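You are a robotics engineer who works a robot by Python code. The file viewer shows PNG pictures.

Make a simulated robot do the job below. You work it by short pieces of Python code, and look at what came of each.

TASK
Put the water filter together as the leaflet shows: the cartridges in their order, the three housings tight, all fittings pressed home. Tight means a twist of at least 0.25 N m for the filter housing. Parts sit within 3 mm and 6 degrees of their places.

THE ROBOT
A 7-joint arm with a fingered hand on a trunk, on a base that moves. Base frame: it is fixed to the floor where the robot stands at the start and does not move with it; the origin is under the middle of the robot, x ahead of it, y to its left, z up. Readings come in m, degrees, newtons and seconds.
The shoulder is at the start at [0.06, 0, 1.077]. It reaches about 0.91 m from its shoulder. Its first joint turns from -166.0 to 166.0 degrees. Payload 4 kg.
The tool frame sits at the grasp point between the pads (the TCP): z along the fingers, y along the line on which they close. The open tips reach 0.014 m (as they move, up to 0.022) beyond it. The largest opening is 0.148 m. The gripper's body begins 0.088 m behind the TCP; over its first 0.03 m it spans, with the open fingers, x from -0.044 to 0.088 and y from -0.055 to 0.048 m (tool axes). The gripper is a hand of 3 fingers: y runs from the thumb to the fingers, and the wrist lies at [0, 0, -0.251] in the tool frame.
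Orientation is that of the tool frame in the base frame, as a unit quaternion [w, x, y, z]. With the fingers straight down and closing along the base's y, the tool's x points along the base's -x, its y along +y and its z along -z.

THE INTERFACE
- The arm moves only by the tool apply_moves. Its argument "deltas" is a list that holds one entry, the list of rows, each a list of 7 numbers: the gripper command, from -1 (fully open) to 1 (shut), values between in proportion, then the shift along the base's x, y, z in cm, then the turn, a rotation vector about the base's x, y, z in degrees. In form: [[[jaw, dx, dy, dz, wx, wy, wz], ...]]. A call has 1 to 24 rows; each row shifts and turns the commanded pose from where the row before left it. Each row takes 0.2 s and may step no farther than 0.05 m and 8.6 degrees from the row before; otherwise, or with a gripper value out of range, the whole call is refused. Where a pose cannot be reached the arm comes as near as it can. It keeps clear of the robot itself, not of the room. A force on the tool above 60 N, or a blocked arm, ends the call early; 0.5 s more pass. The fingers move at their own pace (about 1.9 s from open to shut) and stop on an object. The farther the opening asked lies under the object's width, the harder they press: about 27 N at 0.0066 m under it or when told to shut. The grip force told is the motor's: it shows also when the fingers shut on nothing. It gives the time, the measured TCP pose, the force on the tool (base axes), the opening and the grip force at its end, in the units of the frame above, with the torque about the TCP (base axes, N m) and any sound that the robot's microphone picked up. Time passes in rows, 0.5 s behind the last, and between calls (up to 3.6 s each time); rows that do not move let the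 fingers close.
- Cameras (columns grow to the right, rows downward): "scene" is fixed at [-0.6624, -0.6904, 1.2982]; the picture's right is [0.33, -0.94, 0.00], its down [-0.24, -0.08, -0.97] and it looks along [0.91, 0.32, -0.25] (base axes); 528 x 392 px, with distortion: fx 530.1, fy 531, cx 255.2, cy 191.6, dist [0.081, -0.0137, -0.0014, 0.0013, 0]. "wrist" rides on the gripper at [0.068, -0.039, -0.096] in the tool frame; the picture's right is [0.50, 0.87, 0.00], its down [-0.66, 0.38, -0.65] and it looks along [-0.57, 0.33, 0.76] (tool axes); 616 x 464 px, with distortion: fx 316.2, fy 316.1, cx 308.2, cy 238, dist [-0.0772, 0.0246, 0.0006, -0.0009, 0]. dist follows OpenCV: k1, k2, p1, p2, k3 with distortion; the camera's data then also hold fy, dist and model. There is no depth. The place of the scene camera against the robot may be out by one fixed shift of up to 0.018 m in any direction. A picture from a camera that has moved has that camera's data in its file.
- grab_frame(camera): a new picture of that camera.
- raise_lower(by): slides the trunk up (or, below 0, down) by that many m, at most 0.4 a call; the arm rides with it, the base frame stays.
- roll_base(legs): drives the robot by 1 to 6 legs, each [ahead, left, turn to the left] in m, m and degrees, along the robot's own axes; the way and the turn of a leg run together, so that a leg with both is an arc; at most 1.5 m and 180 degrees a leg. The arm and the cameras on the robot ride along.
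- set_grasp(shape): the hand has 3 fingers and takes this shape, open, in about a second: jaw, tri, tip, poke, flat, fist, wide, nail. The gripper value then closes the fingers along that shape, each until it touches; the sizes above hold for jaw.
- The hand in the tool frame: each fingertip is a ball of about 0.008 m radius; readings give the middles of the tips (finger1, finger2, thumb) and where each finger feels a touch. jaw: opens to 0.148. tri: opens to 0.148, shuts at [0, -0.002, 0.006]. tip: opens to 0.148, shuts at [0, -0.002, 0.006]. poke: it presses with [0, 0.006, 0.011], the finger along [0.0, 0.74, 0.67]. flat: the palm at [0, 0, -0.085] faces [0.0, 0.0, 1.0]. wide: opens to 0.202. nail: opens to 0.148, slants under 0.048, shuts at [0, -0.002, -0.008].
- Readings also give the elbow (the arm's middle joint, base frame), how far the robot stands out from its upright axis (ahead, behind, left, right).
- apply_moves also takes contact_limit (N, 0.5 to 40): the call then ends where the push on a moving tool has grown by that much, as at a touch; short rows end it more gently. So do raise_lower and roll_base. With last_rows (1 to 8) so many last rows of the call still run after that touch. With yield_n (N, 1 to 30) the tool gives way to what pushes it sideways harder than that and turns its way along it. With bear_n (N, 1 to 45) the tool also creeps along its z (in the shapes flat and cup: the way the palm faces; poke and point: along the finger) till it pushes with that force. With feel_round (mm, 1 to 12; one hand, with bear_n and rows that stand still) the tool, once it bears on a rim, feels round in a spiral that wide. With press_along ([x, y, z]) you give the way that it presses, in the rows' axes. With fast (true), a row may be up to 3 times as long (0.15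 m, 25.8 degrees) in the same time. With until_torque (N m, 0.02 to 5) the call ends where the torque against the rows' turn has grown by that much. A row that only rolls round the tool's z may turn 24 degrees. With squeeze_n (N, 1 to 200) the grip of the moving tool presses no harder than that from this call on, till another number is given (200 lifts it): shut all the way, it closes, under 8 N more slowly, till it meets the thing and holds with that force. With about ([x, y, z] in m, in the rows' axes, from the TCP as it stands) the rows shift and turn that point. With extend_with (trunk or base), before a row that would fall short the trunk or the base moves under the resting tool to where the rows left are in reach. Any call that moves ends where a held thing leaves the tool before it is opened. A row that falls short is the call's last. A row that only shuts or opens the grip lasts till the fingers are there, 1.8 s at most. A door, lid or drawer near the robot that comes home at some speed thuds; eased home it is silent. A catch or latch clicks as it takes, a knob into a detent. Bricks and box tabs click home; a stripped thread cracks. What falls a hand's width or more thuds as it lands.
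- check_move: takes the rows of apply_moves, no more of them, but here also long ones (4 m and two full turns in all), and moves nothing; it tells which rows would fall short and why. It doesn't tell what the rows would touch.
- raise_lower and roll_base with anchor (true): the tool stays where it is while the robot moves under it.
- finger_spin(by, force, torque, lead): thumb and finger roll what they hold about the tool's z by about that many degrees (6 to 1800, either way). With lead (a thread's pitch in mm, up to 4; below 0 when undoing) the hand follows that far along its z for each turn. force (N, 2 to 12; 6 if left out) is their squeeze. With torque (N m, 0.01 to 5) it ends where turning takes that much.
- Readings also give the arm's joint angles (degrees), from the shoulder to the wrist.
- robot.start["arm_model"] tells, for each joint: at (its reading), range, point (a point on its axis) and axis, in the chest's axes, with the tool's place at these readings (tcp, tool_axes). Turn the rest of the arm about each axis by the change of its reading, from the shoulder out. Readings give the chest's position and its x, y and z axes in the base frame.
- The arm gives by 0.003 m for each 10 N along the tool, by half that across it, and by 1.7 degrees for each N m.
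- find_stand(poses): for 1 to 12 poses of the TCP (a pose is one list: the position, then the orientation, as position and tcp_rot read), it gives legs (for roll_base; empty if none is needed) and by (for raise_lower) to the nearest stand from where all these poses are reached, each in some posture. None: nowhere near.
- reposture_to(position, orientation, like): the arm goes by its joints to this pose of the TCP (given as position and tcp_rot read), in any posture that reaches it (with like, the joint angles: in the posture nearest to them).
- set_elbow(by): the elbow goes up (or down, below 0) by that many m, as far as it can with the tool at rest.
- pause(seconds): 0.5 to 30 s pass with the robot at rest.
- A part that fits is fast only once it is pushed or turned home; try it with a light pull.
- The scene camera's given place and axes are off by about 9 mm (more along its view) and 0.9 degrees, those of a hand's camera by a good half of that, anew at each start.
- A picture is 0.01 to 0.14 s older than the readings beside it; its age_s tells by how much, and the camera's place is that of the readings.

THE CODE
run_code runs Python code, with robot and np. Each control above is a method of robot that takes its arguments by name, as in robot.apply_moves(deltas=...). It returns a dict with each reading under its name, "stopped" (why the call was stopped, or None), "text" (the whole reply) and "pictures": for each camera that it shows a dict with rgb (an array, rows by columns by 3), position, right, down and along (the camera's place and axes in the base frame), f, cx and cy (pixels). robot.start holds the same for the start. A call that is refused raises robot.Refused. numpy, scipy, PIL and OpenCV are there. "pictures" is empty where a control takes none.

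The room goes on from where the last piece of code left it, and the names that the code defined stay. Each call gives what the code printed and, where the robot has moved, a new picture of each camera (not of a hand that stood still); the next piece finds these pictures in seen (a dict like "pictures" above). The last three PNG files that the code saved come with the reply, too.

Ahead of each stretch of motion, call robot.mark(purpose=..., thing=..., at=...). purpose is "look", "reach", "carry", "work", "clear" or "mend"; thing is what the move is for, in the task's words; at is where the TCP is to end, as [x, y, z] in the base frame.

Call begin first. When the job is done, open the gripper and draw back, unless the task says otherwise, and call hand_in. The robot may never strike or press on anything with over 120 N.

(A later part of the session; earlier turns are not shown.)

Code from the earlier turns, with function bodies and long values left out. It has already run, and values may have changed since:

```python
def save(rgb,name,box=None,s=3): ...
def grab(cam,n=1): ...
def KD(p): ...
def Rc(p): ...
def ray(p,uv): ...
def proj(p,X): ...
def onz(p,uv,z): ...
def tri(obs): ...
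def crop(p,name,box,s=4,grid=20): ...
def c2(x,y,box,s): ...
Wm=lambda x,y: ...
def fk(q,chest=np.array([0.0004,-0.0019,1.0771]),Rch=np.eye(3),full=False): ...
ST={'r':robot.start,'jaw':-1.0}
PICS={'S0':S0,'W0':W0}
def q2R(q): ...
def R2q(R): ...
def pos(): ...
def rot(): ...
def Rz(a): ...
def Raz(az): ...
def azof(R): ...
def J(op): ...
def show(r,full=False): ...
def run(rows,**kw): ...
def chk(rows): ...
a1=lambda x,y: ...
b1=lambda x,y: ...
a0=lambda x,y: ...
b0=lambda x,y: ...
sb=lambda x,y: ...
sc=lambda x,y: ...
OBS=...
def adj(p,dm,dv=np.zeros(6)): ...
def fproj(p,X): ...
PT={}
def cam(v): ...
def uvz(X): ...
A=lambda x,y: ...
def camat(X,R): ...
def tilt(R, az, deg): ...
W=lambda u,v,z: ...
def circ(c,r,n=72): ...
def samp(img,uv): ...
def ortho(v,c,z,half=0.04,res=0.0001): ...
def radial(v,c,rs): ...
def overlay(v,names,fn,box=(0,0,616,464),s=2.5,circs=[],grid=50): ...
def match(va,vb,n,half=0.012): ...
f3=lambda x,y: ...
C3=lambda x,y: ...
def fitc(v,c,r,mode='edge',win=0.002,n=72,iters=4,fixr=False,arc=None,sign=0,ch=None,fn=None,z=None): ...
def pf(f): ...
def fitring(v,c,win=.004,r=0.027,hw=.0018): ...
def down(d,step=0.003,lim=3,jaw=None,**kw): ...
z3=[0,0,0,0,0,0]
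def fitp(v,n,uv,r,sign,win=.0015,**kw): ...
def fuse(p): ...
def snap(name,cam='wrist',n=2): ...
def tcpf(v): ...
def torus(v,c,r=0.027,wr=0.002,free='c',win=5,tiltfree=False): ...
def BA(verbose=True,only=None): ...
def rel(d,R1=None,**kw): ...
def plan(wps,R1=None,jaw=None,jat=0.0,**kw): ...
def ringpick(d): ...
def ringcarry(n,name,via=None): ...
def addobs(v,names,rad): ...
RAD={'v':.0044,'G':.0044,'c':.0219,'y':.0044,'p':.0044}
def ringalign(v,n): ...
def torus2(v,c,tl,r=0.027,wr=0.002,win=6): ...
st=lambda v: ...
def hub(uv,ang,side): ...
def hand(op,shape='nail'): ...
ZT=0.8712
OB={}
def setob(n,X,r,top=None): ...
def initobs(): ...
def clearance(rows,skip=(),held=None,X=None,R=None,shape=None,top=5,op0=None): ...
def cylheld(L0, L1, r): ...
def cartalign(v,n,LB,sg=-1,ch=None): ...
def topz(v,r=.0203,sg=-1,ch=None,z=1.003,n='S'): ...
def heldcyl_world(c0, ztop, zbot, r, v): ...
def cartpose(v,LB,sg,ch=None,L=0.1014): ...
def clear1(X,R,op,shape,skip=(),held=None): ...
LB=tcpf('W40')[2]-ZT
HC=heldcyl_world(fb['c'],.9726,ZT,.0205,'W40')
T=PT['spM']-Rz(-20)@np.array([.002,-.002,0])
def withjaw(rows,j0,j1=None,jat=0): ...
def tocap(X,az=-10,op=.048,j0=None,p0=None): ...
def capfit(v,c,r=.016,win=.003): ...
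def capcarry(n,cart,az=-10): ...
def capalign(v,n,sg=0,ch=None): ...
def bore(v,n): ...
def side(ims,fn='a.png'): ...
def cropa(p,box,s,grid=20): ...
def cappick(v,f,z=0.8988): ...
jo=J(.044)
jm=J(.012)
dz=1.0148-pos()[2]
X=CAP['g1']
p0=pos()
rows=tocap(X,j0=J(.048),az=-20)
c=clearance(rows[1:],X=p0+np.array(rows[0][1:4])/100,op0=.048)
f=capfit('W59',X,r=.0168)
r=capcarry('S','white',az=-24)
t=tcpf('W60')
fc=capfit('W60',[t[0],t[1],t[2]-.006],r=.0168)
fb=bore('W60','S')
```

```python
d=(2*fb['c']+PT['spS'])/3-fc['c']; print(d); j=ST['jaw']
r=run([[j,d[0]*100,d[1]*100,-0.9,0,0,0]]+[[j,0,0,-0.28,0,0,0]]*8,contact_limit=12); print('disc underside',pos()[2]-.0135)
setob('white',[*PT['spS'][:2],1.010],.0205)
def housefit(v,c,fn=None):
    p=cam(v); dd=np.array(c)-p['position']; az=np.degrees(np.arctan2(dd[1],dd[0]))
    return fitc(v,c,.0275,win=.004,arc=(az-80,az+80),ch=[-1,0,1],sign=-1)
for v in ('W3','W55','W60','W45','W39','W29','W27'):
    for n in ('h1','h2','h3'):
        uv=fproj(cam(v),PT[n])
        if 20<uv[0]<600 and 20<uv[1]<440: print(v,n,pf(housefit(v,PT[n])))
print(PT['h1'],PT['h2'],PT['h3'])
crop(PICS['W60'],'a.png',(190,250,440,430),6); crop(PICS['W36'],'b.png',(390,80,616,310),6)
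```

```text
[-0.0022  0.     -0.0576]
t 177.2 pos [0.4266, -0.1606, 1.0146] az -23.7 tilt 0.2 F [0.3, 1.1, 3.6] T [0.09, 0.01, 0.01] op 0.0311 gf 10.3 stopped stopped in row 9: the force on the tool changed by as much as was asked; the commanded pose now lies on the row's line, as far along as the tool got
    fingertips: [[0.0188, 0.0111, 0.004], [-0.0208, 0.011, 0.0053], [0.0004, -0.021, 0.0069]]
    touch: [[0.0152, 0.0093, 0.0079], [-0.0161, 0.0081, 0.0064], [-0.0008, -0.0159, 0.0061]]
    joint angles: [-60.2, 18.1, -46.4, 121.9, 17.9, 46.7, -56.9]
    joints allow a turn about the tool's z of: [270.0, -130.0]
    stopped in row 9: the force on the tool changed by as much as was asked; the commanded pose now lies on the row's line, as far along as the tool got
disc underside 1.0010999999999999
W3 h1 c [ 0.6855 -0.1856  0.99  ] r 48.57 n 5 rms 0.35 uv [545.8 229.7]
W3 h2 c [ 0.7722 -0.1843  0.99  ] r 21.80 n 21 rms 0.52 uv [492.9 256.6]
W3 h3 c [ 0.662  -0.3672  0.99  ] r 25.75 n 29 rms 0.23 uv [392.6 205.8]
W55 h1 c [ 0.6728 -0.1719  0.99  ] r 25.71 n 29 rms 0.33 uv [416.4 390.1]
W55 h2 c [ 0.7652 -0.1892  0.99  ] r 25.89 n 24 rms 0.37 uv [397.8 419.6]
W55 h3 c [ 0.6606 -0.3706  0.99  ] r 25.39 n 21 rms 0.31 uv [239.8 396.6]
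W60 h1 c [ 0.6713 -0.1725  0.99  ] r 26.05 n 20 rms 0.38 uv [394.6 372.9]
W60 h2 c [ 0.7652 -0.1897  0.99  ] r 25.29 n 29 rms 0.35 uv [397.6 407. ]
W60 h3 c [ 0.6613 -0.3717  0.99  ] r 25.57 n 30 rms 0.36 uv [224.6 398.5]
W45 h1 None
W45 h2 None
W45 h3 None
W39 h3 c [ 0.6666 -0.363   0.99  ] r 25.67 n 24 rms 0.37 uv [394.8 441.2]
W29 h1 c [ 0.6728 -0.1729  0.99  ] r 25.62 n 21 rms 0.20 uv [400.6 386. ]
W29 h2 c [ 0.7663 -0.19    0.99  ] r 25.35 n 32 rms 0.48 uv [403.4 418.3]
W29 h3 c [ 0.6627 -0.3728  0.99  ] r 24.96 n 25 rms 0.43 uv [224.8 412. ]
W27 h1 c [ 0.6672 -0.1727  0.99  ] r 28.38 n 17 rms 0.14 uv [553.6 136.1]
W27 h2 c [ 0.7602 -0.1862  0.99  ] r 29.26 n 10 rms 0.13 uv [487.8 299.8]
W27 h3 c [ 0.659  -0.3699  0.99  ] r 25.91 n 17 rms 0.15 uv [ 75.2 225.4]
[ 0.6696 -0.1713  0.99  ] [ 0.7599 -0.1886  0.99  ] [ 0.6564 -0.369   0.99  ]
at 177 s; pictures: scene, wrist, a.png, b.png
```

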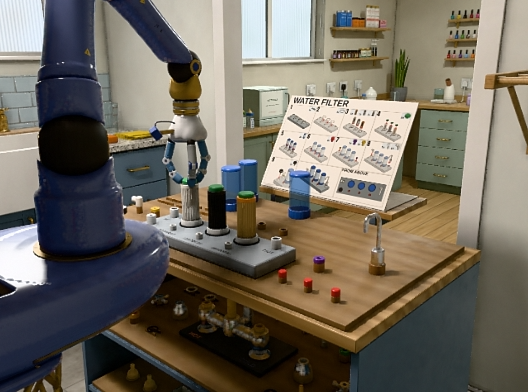

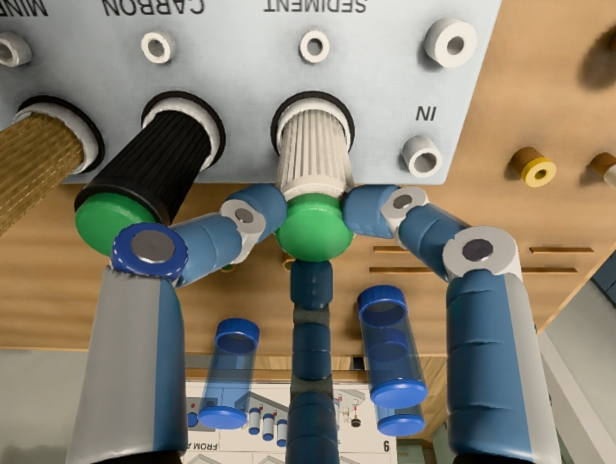

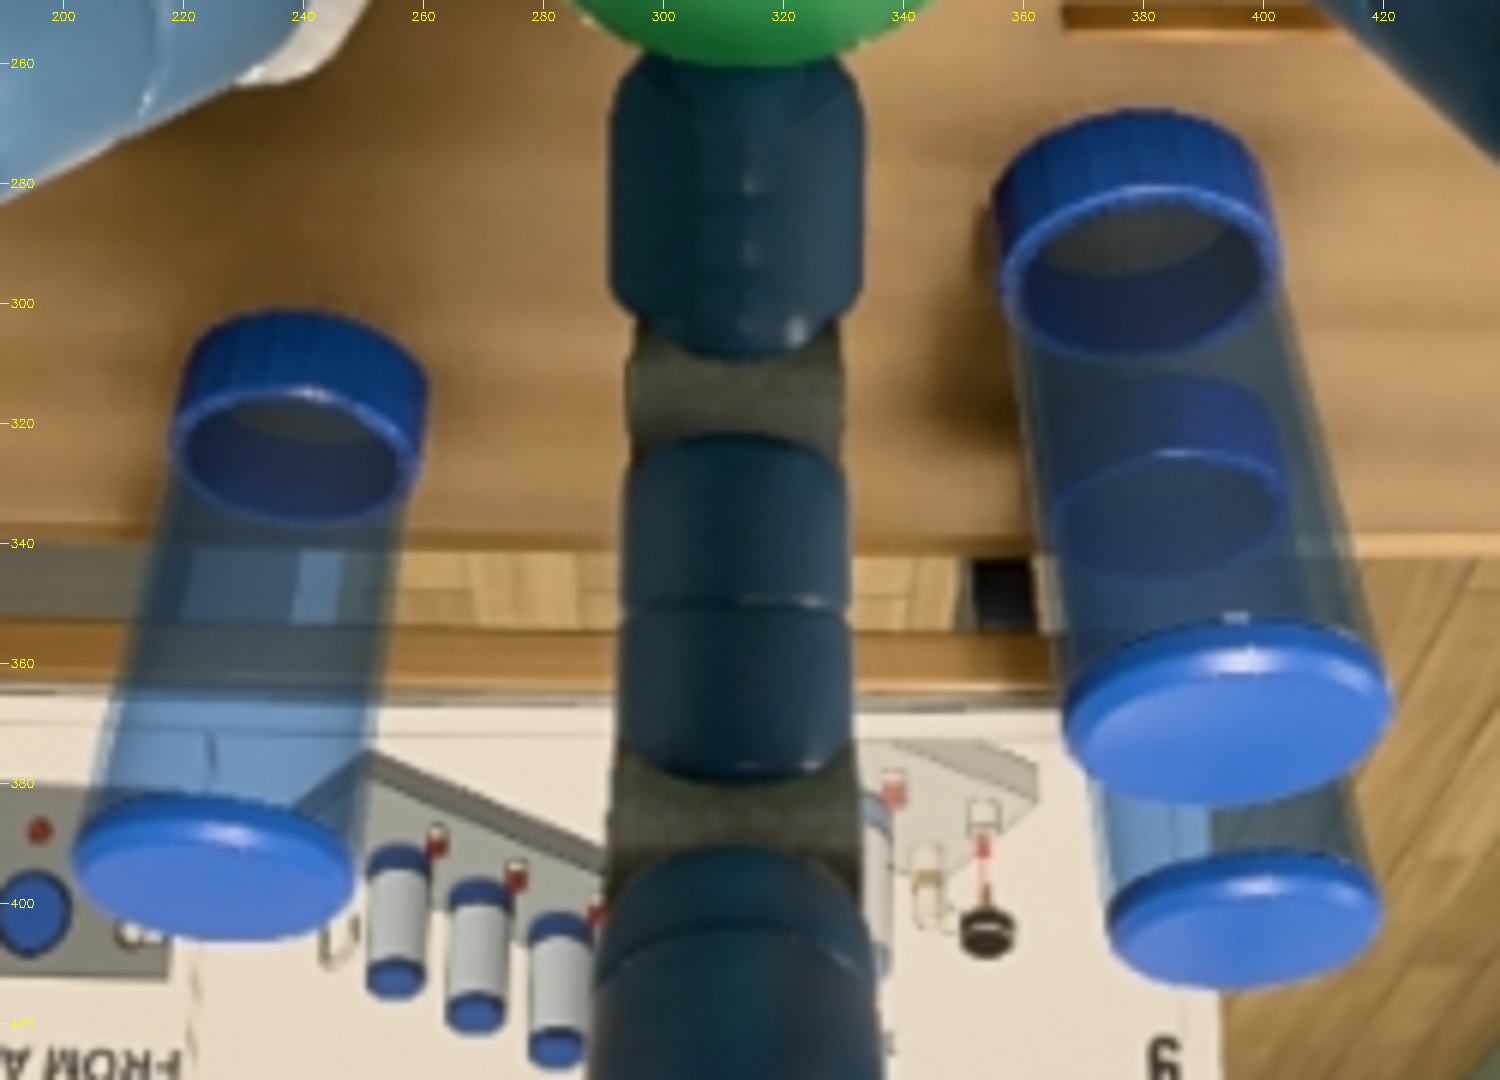

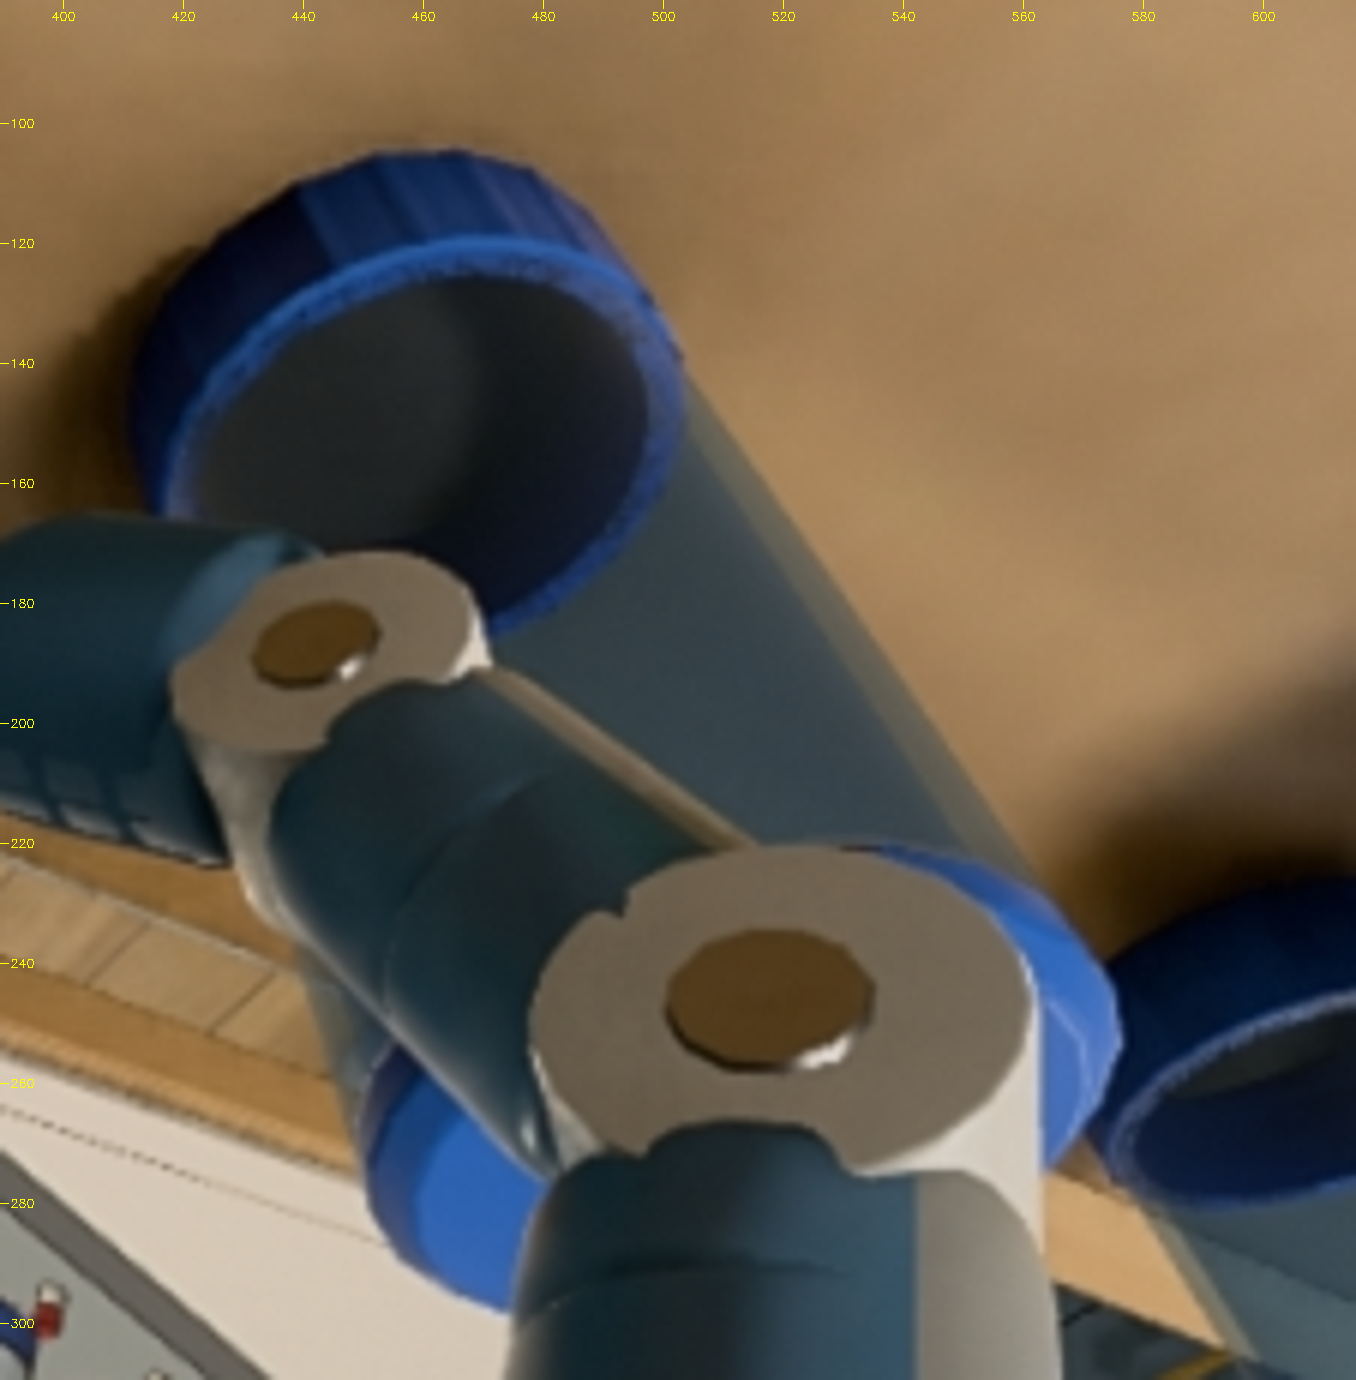

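```python
HS={'h1':np.array([0.670,-0.172,0.992]),'h2':np.array([0.762,-0.189,0.992]),'h3':np.array([0.659,-0.370,0.992])}
for n in HS: setob(n,HS[n],.029)
X=HS['h1']; p0=pos()
rows=withjaw(plan([[p0[0],p0[1],1.045],[X[0]-.03,X[1],1.05],[X[0],X[1],1.022]],Raz(50),v=0.04,rad=.025,rotspan=(.08,1)),J(.048),J(.076),.25)
print(len(rows),chk(rows+[[J(.076),0,0,-3.5,0,0,0]])); c=clearance(rows[1:]+[[J(.076),0,0,-3.4,0,0,0]],X=p0+np.array(rows[0][1:4])/100,op0=.048); assert c>.002
robot.mark(purpose='clear',thing='third green cap',at=[float(p0[0]),float(p0[1]),1.04])
r=run([[J(.048)]+z3])
robot.mark(purpose='reach',thing='first housing',at=[float(X[0]),float(X[1]),0.988])
r=run(rows); snap('W61',n=2)
overlay('W61',[],'a.png',circs=[(X,.025),(X-[0,0,.003],.028),([X[0],X[1],ZT],.0295),(HS['h2'],.025)])
```

```text
12 every row is in reach
clearance mm: white 7 (f2tip, row 1), h1 8 (f2tip, row 12), black 36 (thtip, row 1), h2 42 (thtip, row 12), colS 99 (f2tip, row 1)
t 179.0 pos [0.4266, -0.1606, 1.0144] az -23.7 tilt 0.3 F [0.4, -0.2, 0.1] T [0.0, 0.02, 0.04] op 0.0471 gf 0.2 stopped None
    mean force: [-0.08, -0.14, 0.62]
    fingertips: [[0.0268, 0.0153, 0.0067], [-0.0267, 0.0158, 0.0056], [-0.0007, -0.032, 0.0061]]
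    joint angles: [-60.3, 18.1, -46.4, 121.9, 17.8, 46.7, -56.8]
    joints allow a turn about the tool's z of: [270.0, -130.0]
t 182.0 pos [0.6702, -0.1728, 1.0217] az 49.9 tilt 0.2 F [-0.3, 0.2, 0.4] T [-0.01, 0.0, 0.0] op 0.076 gf 0.1 stopped None
    fingertips: [[0.0401, 0.0232, 0.0055], [-0.0398, 0.0226, 0.0063], [0.0007, -0.0457, 0.0055]]
    joint angles: [-29.4, 53.9, -21.6, 53.3, 18.0, 75.5, -121.7]
    joints allow a turn about the tool's z of: [310.0, -60.0]
at 182 s; pictures: scene, wrist, a.png
```

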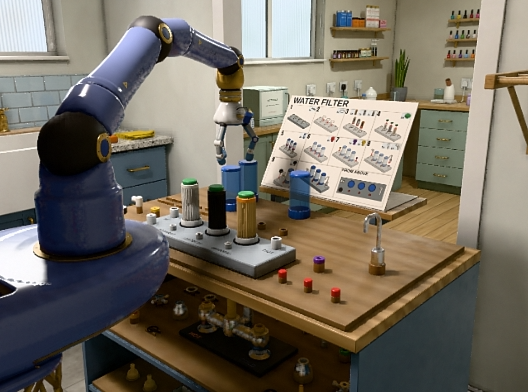

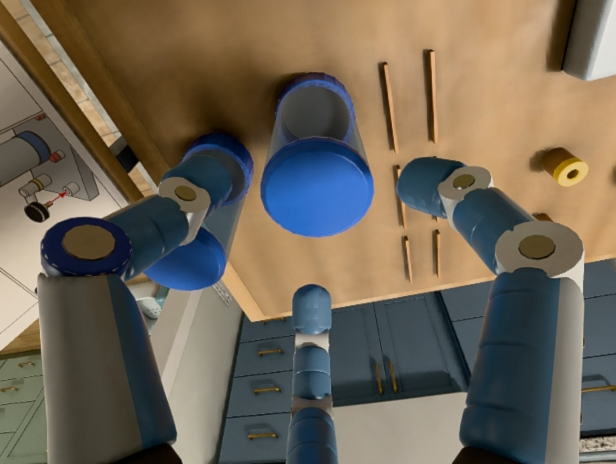

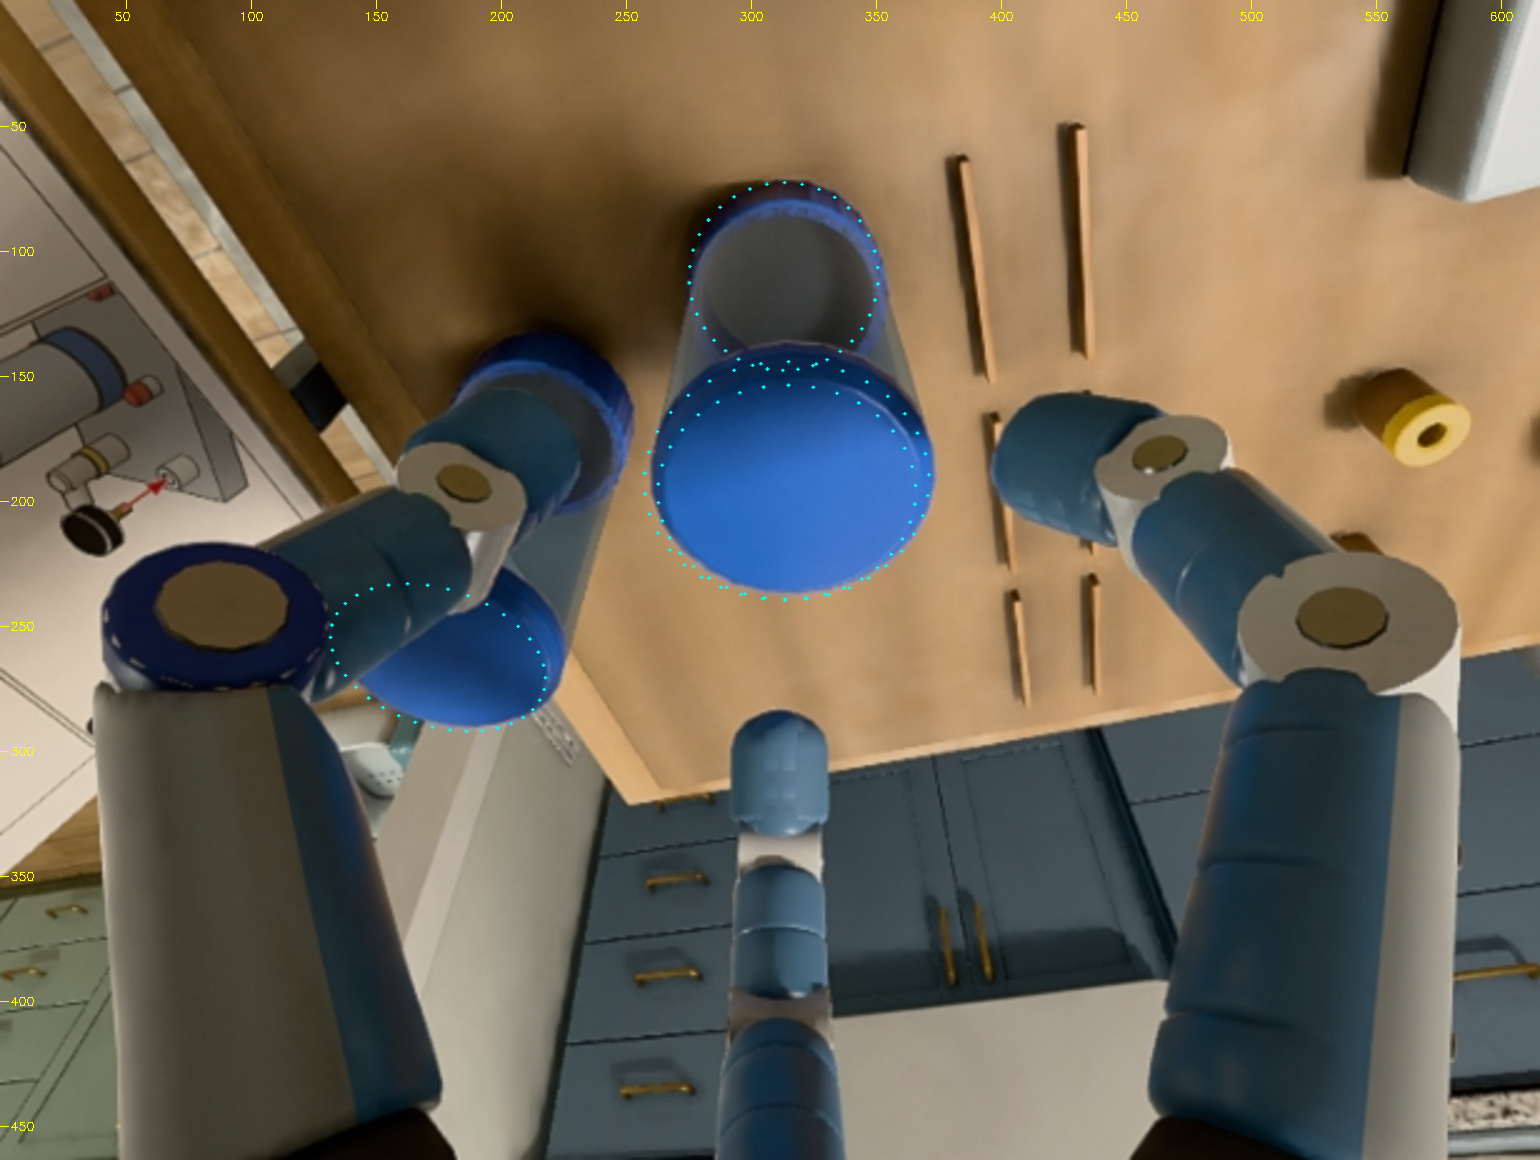

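```python
v='W61'; blue=[-1,0,1]
fb=fitc(v,[X[0],X[1],ZT],.0295,win=.003,arc=(230-70,230+70),ch=blue,sign=-1,fixr=True); print('foot',pf(fb))
print('foot free r',pf(fitc(v,[X[0],X[1],ZT],.0295,win=.003,arc=(230-85,230+85),ch=blue,sign=-1)))
for z in (0.986,0.988,0.990):
    print(z,'side',pf(fitc(v,[X[0],X[1],z],.028,win=.003,arc=(-60,-15,115,160),ch=blue,sign=-1)))
for z in (0.989,0.990,0.991,0.992):
    print(z,'far',pf(fitc(v,[X[0],X[1],z],.025,win=.003,arc=(20,80),ch=blue,sign=-1,fixr=True)))
fy=fitc(v,PT['yellow'],.0044,sign=1,win=.004); print('yellow',pf(fy),PT['yellow']); OBS[v]={'yellow':fy['uv']}
crop(PICS[v],'a.png',(245,60,390,250),6.5,20)
```

```text
foot c [ 0.6689 -0.1719  0.8712] r 29.50 n 20 rms 0.17 uv [314.1 112. ]
foot free r c [ 0.669  -0.1719  0.8712] r 29.53 n 22 rms 0.16 uv [314.1 112. ]
0.986 side c [ 0.6691 -0.1711  0.986 ] r 28.29 n 18 rms 0.11 uv [316.6 194.2]
0.988 side c [ 0.6683 -0.1721  0.988 ] r 27.87 n 18 rms 0.09 uv [316.6 194.3]
0.99 side c [ 0.6674 -0.1732  0.99  ] r 27.42 n 18 rms 0.13 uv [316.7 194.1]
0.989 far c [ 0.6696 -0.1703  0.989 ] r 25.00 n 9 rms 0.18 uv [316.9 199.2]
0.99 far c [ 0.6691 -0.1711  0.99  ] r 25.00 n 11 rms 0.21 uv [316.8 198.6]
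0.991 far c [ 0.6685 -0.1718  0.991 ] r 25.00 n 11 rms 0.18 uv [316.8 198.2]
0.992 far c [ 0.6677 -0.1724  0.992 ] r 25.00 n 11 rms 0.17 uv [317.3 197.8]
yellow c [ 0.5293 -0.008   0.8978] r 4.30 n 72 rms 0.14 uv [572.3 173.7] [ 0.5311 -0.0078  0.8978]
at 182 s; pictures: a.png
```

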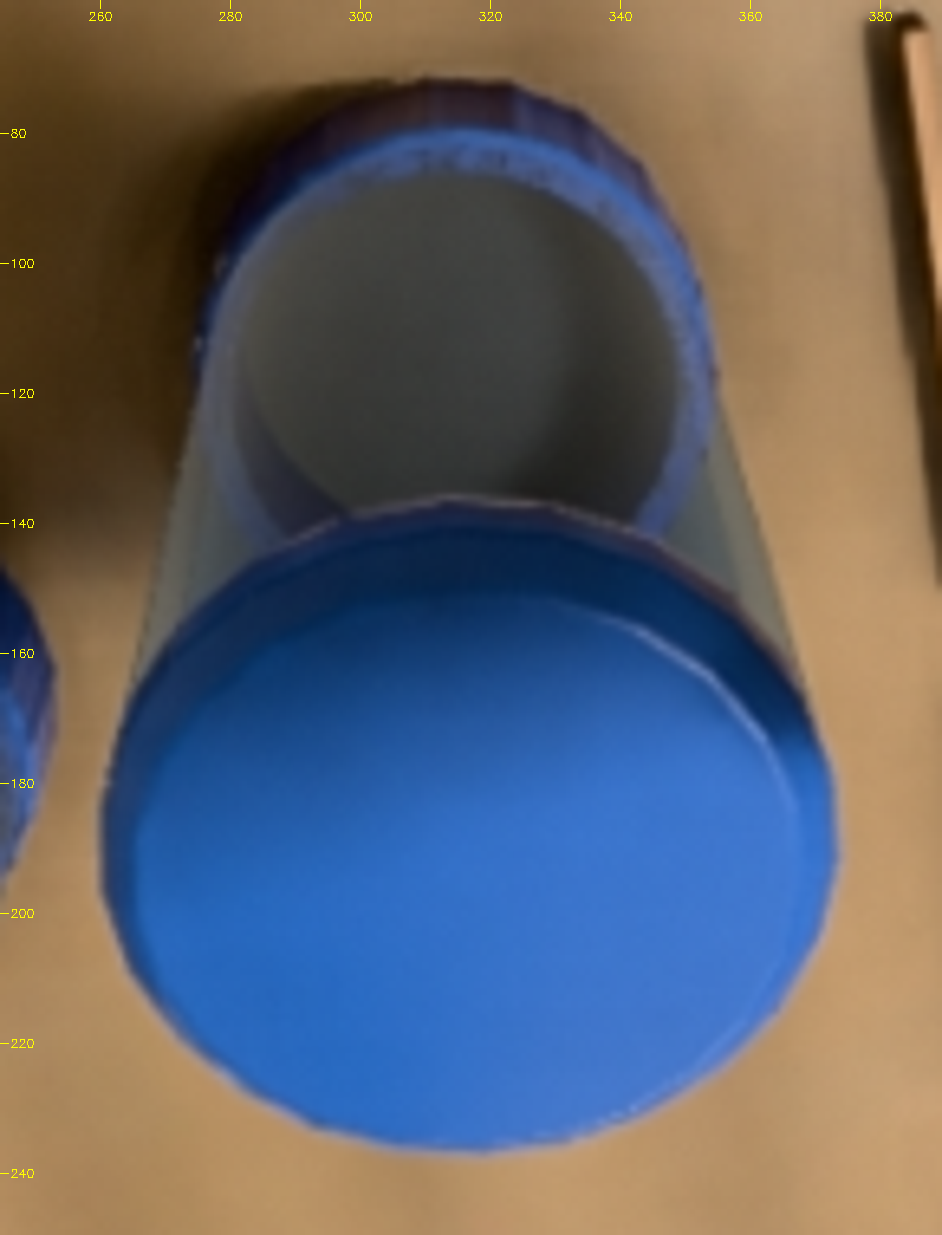

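```python
def housepick(v,c,z=0.9865):
    G=np.array([c[0],c[1],z-.0055])-PICS[v]['Rt']@[0,0,.0055]; d=(G-tcpf(v))*100; j=ST['jaw']
    return run([[j,d[0]*.7,d[1]*.7,d[2]*.35,0,0,0],[j,0,0,d[2]*.4,0,0,0],[j,0,0,d[2]*.25,0,0,0],[j]+z3,[1]+z3],squeeze_n=20)
r=housepick('W61',[0.6688,-0.1718]); snap('W62',n=1); assert r['opening']>.05 and r['grasp_force']>5
def foot(v,LB,c=None):
    t=tcpf(v); c=t if c is None else c; p=cam(v); dd=p['position']-c; az=np.degrees(np.arctan2(dd[1],dd[0]))
    f=fitc(v,[c[0],c[1],t[2]-LB],.0295,win=.004,arc=(az-70,az+70),ch=blue,sign=-1,fixr=True)
    g=fitc(v,[c[0],c[1],t[2]-LB+.116],.028,win=.004,arc=(az+65,az+115,az+245,az+295),ch=blue,sign=-1)
    print('foot',pf(f),f['c']-t); print('lid',pf(g),None if g is None else g['c']-t); return f,g
LB=tcpf('W62')[2]-ZT; f,g=foot('W62',LB)
HC=heldcyl_world(f['c'],.991,ZT,.0295,'W62'); OB.pop('h1'); T=PT['spC']; p0=pos()
rows=plan([[p0[0]-.02,p0[1],1.05],[T[0]+.11,T[1]-.02,1.16],[T[0],T[1],1.155],[T[0],T[1],1.018+LB]],Raz(66),v=0.04,rad=.05,rotspan=(.2,.9)); print(len(rows),chk(rows)); c=clearance(rows,held=HC,skip=['table'],top=6)
```

```text
t 184.4 pos [0.669, -0.1722, 0.9874] az 49.8 tilt 0.2 F [0.1, 0.0, 0.0] T [0.0, -0.01, -0.01] op 0.049 gf 20.2 stopped None
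    mean force: [-0.03, -0.17, 0.0]
    fingertips: [[0.03, 0.0176, 0.0066], [-0.0278, 0.0167, 0.005], [0.0, -0.0301, 0.0061]]
    touch: [[0.0249, 0.0147, 0.0053], [-0.0233, 0.0145, 0.0047], [0.0011, -0.025, 0.0055]]
    joint angles: [-30.6, 55.7, -23.1, 56.9, 20.1, 70.7, -123.0]
    joints allow a turn about the tool's z of: [310.0, -60.0]
Traceback (most recent call last):
  File "code99", line 5, in <module>
    r=housepick('W61',[0.6688,-0.1718]); snap('W62',n=1); assert r['opening']>.05 and r['grasp_force']>5
                                                                 ^^^^^^^^^^^^^^^^^^^^^^^^^^^^^^^^^^^^^^^
AssertionError
at 184 s; pictures: scene, wrist
```

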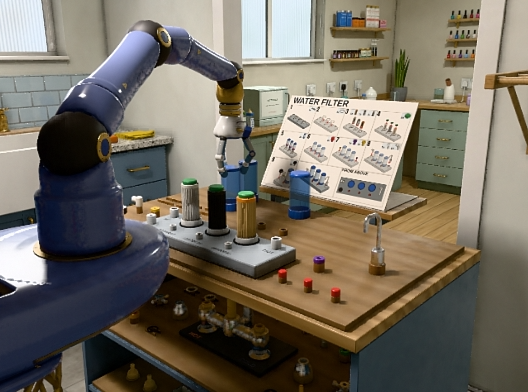

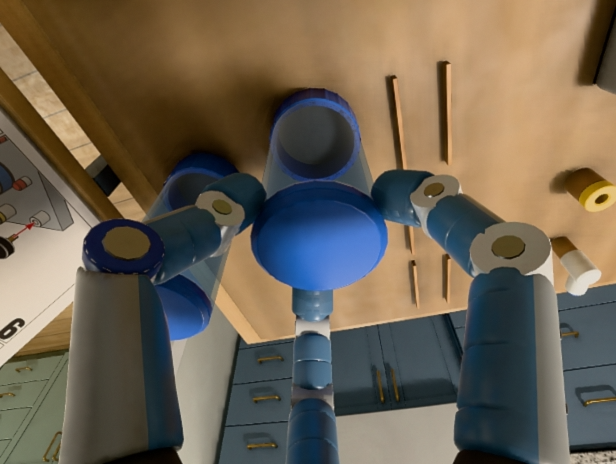

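```python
def foot(v,LB,c=None):
    t=tcpf(v); c=t if c is None else c; p=cam(v); dd=p['position']-c; az=np.degrees(np.arctan2(dd[1],dd[0]))
    f=fitc(v,[c[0],c[1],t[2]-LB],.0295,win=.004,arc=(az-70,az+70),ch=blue,sign=-1,fixr=True)
    g=fitc(v,[c[0],c[1],t[2]-LB+.116],.028,win=.004,arc=(az+70,az+125,az+235,az+290),ch=blue,sign=-1)
    print('foot',pf(f),f['c']-t); print('lid',pf(g),None if g is None else g['c']-t); return f,g
LB=tcpf('W62')[2]-ZT; f,g=foot('W62',LB)
HC=heldcyl_world(f['c'],.991,ZT,.0295,'W62'); OB.pop('h1'); T=PT['spC']-Rz(16)@((f['c']-tcpf('W62'))*[1,1,0]); p0=pos()
rows=plan([[p0[0]-.02,p0[1],1.05],[T[0]+.12,T[1]-.0,1.16],[T[0],T[1],1.155],[T[0],T[1],1.018+LB]],Raz(66),v=0.04,rad=.05,rotspan=(.2,.9)); print(len(rows),chk(rows)); c=clearance(rows,held=HC,skip=['table'],top=6)
assert c>.005
robot.mark(purpose='carry',thing='first housing',at=[float(T[0]),float(T[1]),float(0.913+LB)])
r=run(rows); snap('W63',n=2); addobs('W63',['vS','vC','vM','GP','IN'],RAD); BA(False); f,g=foot('W63',LB); print(PT['spC']-f['c'])
overlay('W63',[],'a.png',(200,20,430,320),4,circs=[(f['c'],.0295),(g['c'],g['r']),(PT['colC'],.024)])
```

```text
foot c [ 0.6684 -0.1701  0.8712] r 29.50 n 28 rms 0.19 uv [314.1 131.7] [-0.0006  0.002  -0.115 ]
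lid c [ 0.668  -0.1692  0.9872] r 28.24 n 22 rms 0.10 uv [318.6 245.3] [-0.001   0.0029  0.001 ]
12 every row is in reach
clearance mm: black 9 (held, row 12), h2 39 (held, row 1), orange 42 (held, row 12), white 42 (held, row 12), colC 103 (held, row 12), vC 108 (held, row 12)
t 187.3 pos [0.3976, -0.246, 1.1316] az 65.9 tilt 0.2 F [-0.6, -0.1, -1.1] T [0.0, -0.04, 0.05] op 0.0492 gf 20.1 stopped None
    fingertips: [[0.0296, 0.0186, 0.0058], [-0.0278, 0.0167, 0.005], [0.0001, -0.0298, 0.0054]]
    touch: [[0.0249, 0.0148, 0.0052], [-0.0237, 0.015, 0.005], [0.0012, -0.0248, 0.0042]]
    joint angles: [-31.0, 1.8, -26.3, 113.4, 0.9, 65.1, -145.0]
    joints allow a turn about the tool's z of: [310.0, -20.0]
  + vS c [ 0.3794 -0.1378  0.9126] r 4.76 n 71 rms 0.39 uv [364.9 171.1] [0.7 0.9 0. ]
  + vC c [ 0.3431 -0.2204  0.9126] r 4.26 n 72 rms 0.14 uv [375.   87.7] [0.7 0.6 0. ]
  - GP None
  - IN None
BA cost 52.1, largest change yellow 1.8 mm w [-1.  -5.3 -7.1] [-0.44 -0.15 -0.4 ]
foot c [ 0.3963 -0.244   1.0164] r 29.50 n 19 rms 0.20 uv [314.7 130.9] [-0.0019  0.0013 -0.115 ]
lid c [ 0.3963 -0.242   1.1324] r 28.44 n 21 rms 0.11 uv [319.4 246.6] [-0.0018  0.0034  0.001 ]
[-0.0025  0.0003 -0.0892]
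at 187 s; pictures: scene, wrist, a.png
```

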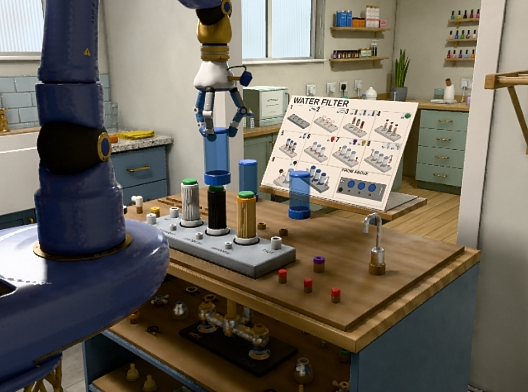

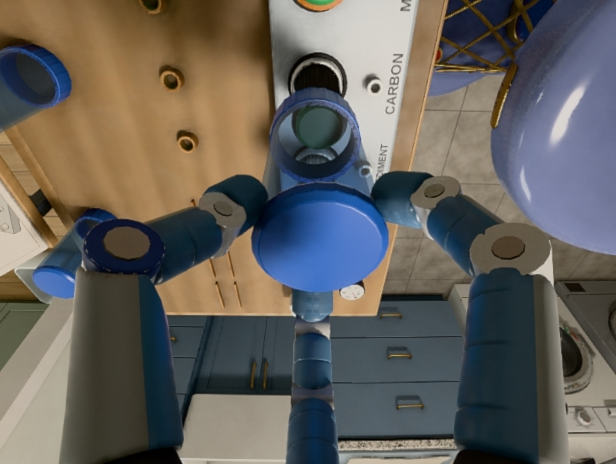

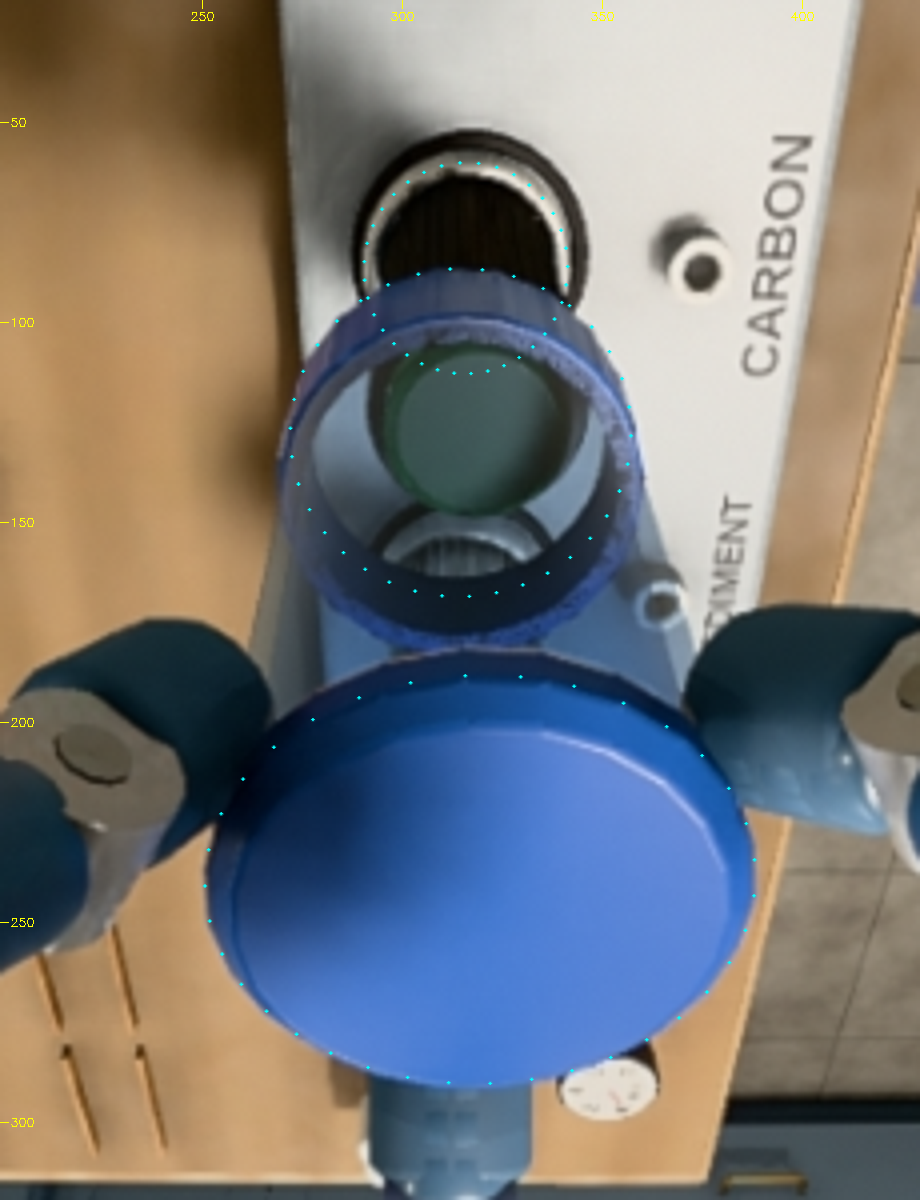

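```python
OBS['W63'].pop('vS'); p0=pos(); dz=0.925+LB-tcpf('W63')[2]
rows=plan([p0+[-.0013,.0002,-.004],p0+[-.0013,.0002,dz]],None,v=.02,rad=.002)
r=run(rows); snap('W64',n=2); addobs('W64',['vC','vM'],RAD); BA(False); f,g=foot('W64',LB); print(PT['spC']-f['c'])
overlay('W64',[],'a.png',(220,40,410,230),6,circs=[(f['c'],.0295),(PT['colC'],.024),([*PT['colC'][:2],.9035],.029)])
```

```text
t 189.0 pos [0.3946, -0.2438, 1.0396] az 65.9 tilt 0.3 F [0.4, -0.4, -1.3] T [0.0, -0.01, -0.02] op 0.0488 gf 19.9 stopped None
    fingertips: [[0.0298, 0.0163, 0.0049], [-0.0285, 0.0157, 0.0041], [-0.0003, -0.0296, 0.0062]]
    touch: [[0.0257, 0.0137, 0.0048], [-0.0227, 0.0148, 0.0051], [0.0009, -0.0246, 0.0049]]
    joint angles: [-28.8, 9.1, -25.2, 123.3, 5.1, 48.8, -148.8]
    joints allow a turn about the tool's z of: [360.0, -20.0]
  + vC c [ 0.3427 -0.2215  0.9126] r 4.33 n 72 rms 0.09 uv [388.9 123.7] [ 0.3 -0.5  0. ]
BA cost 52.3, largest change r2 0.1 mm w [-1.  -5.3 -7.1] [-0.47 -0.15 -0.4 ]
foot c [ 0.3925 -0.2421  0.9248] r 29.50 n 25 rms 0.25 uv [314.5 131. ] [-0.0019  0.002  -0.115 ]
lid c [ 0.3927 -0.2404  1.0408] r 28.44 n 21 rms 0.07 uv [319.2 245.9] [-0.0017  0.0037  0.001 ]
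[ 0.0014 -0.0016  0.0024]
at 189 s; pictures: scene, wrist, a.png
```

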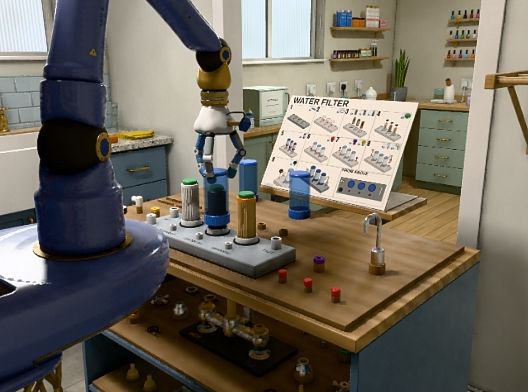

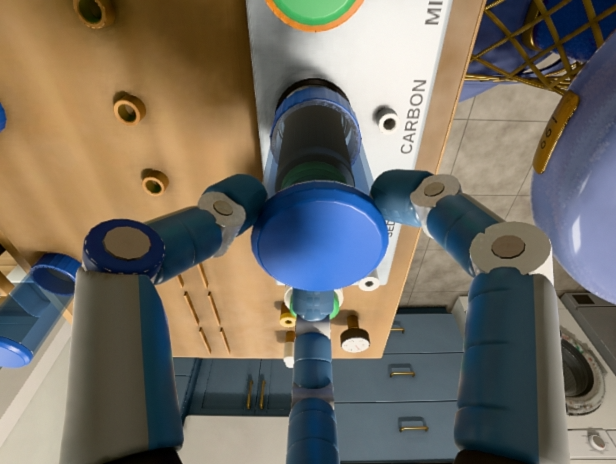

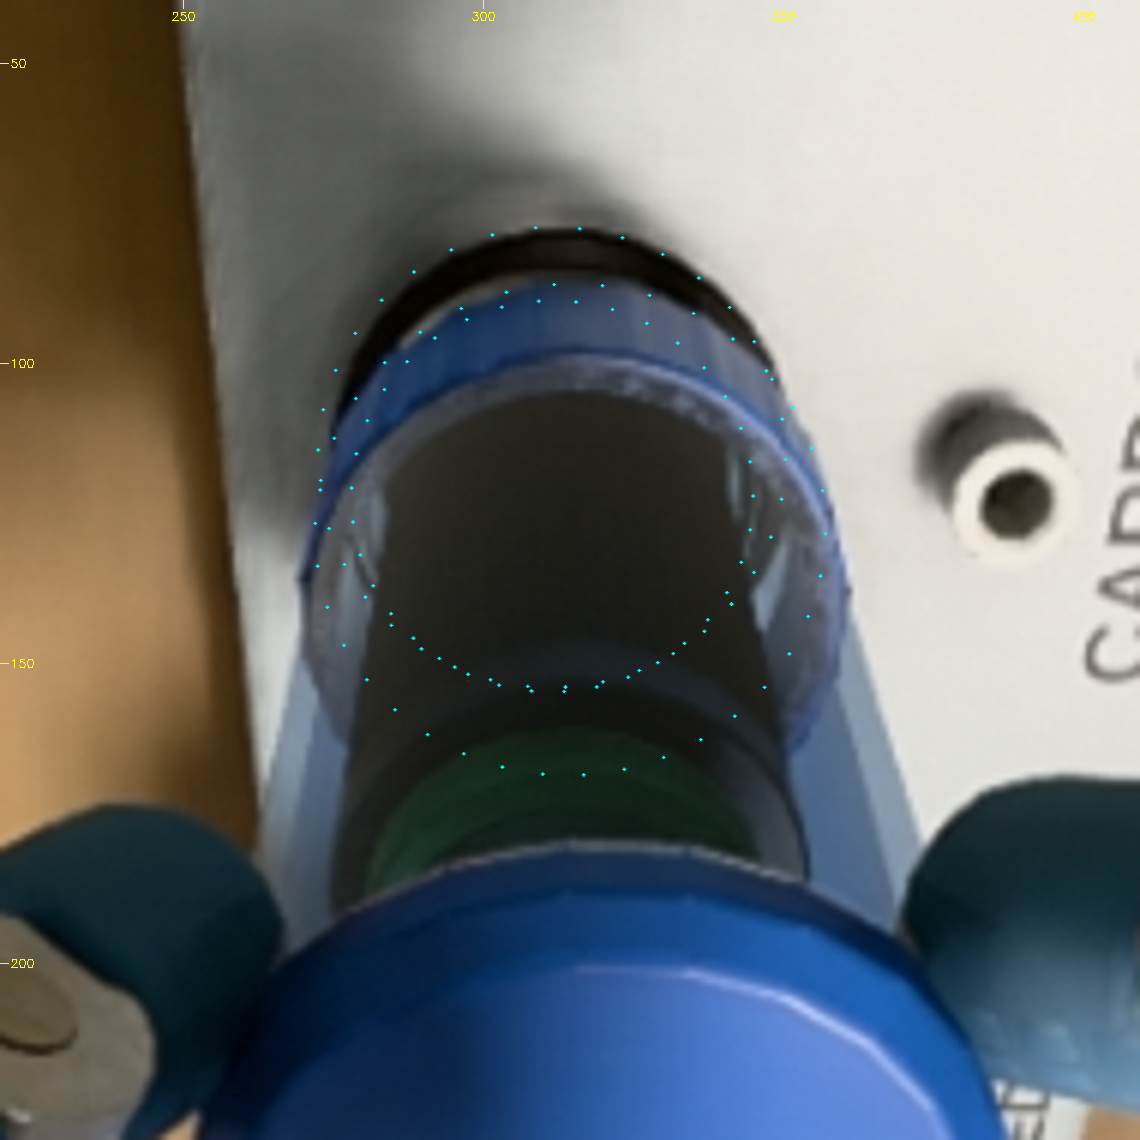

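```python
d=PT['spC']-f['c']; j=ST['jaw']
r=run([[j,d[0]*100,d[1]*100,-0.2,0,0,0]]+[[j,0,0,-0.25,0,0,0]]*9,contact_limit=5); snap('W65',n=1); print('foot z',tcpf('W65')[2]-LB); f,g=foot('W65',LB); print(PT['spC']-f['c'])
```

```text
t 191.0 pos [0.3961, -0.2447, 1.0279] az 65.9 tilt 0.3 F [-1.4, 2.7, 1.8] T [0.04, 0.02, 0.01] op 0.0486 gf 19.7 stopped stopped in row 7: the force on the tool changed by as much as was asked; the commanded pose now lies on the row's line, as far along as the tool got
    fingertips: [[0.0293, 0.0179, 0.0047], [-0.0274, 0.0167, 0.0055], [-0.0003, -0.0296, 0.0062]]
    touch: [[0.025, 0.015, 0.0049], [-0.0241, 0.0149, 0.0046], [0.0004, -0.0252, 0.0053]]
    joint angles: [-27.9, 10.9, -24.9, 123.7, 6.3, 46.8, -150.3]
    joints allow a turn about the tool's z of: [360.0, -20.0]
    stopped in row 7: the force on the tool changed by as much as was asked; the commanded pose now lies on the row's line, as far along as the tool got
foot z 0.9127045056401228
foot c [ 0.394  -0.2425  0.9127] r 29.50 n 26 rms 0.19 uv [315.6 131.7] [-0.0022  0.0027 -0.115 ]
lid c [ 0.3944 -0.2411  1.0287] r 28.44 n 22 rms 0.10 uv [320.1 247. ] [-0.0018  0.0041  0.001 ]
[-0.0001 -0.0012  0.0145]
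at 191 s; pictures: scene, wrist
```

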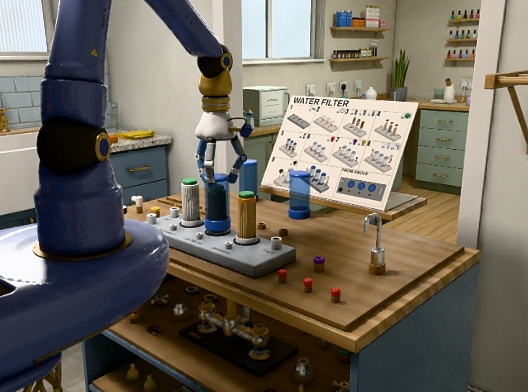

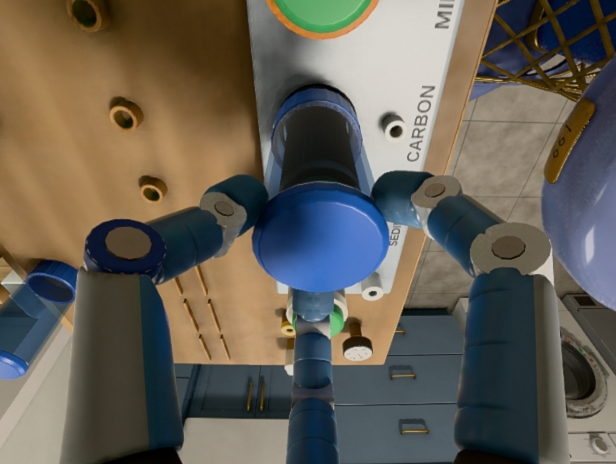

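```python
robot.mark(purpose='work',thing='first housing',at=[0.396,-0.245,1.02])
def tz(r): 
    ax=np.array([*PT[ST.get('ax','spC')][:2],r['position'][2]]); return r['ft_torque'][2]+np.cross(np.array(r['position'])-ax,r['wrist_force'])[2]
rows=[[j,-.05,.09,0,0,0,-4]]+[[j,0,0,0,0,0,-8.5]]*23
r=run(rows,bear_n=5,until_torque=0.25,about=[-0.002,0.003,0]); print('foot z',pos()[2]-LB,'tz',tz(r))
```

```text
t 196.2 pos [0.3923, -0.2414, 1.0257] az -133.4 tilt 0.3 F [-1.3, -5.4, 3.5] T [-0.02, 0.04, 0.01] op 0.0486 gf 20.2 stopped None
    fingertips: [[0.0293, 0.0179, 0.0047], [-0.0274, 0.0167, 0.0055], [0.0, -0.029, 0.0059]]
    touch: [[0.0247, 0.0148, 0.0044], [-0.0235, 0.0151, 0.0047], [0.0008, -0.0246, 0.0044]]
    joint angles: [-50.5, 13.4, -49.0, 125.2, 13.6, 46.6, 42.9]
    joints allow a turn about the tool's z of: [180.0, -220.0]
foot z 0.9106897393607392 tz 0.02180184452318811
at 196 s; pictures: scene, wrist
```

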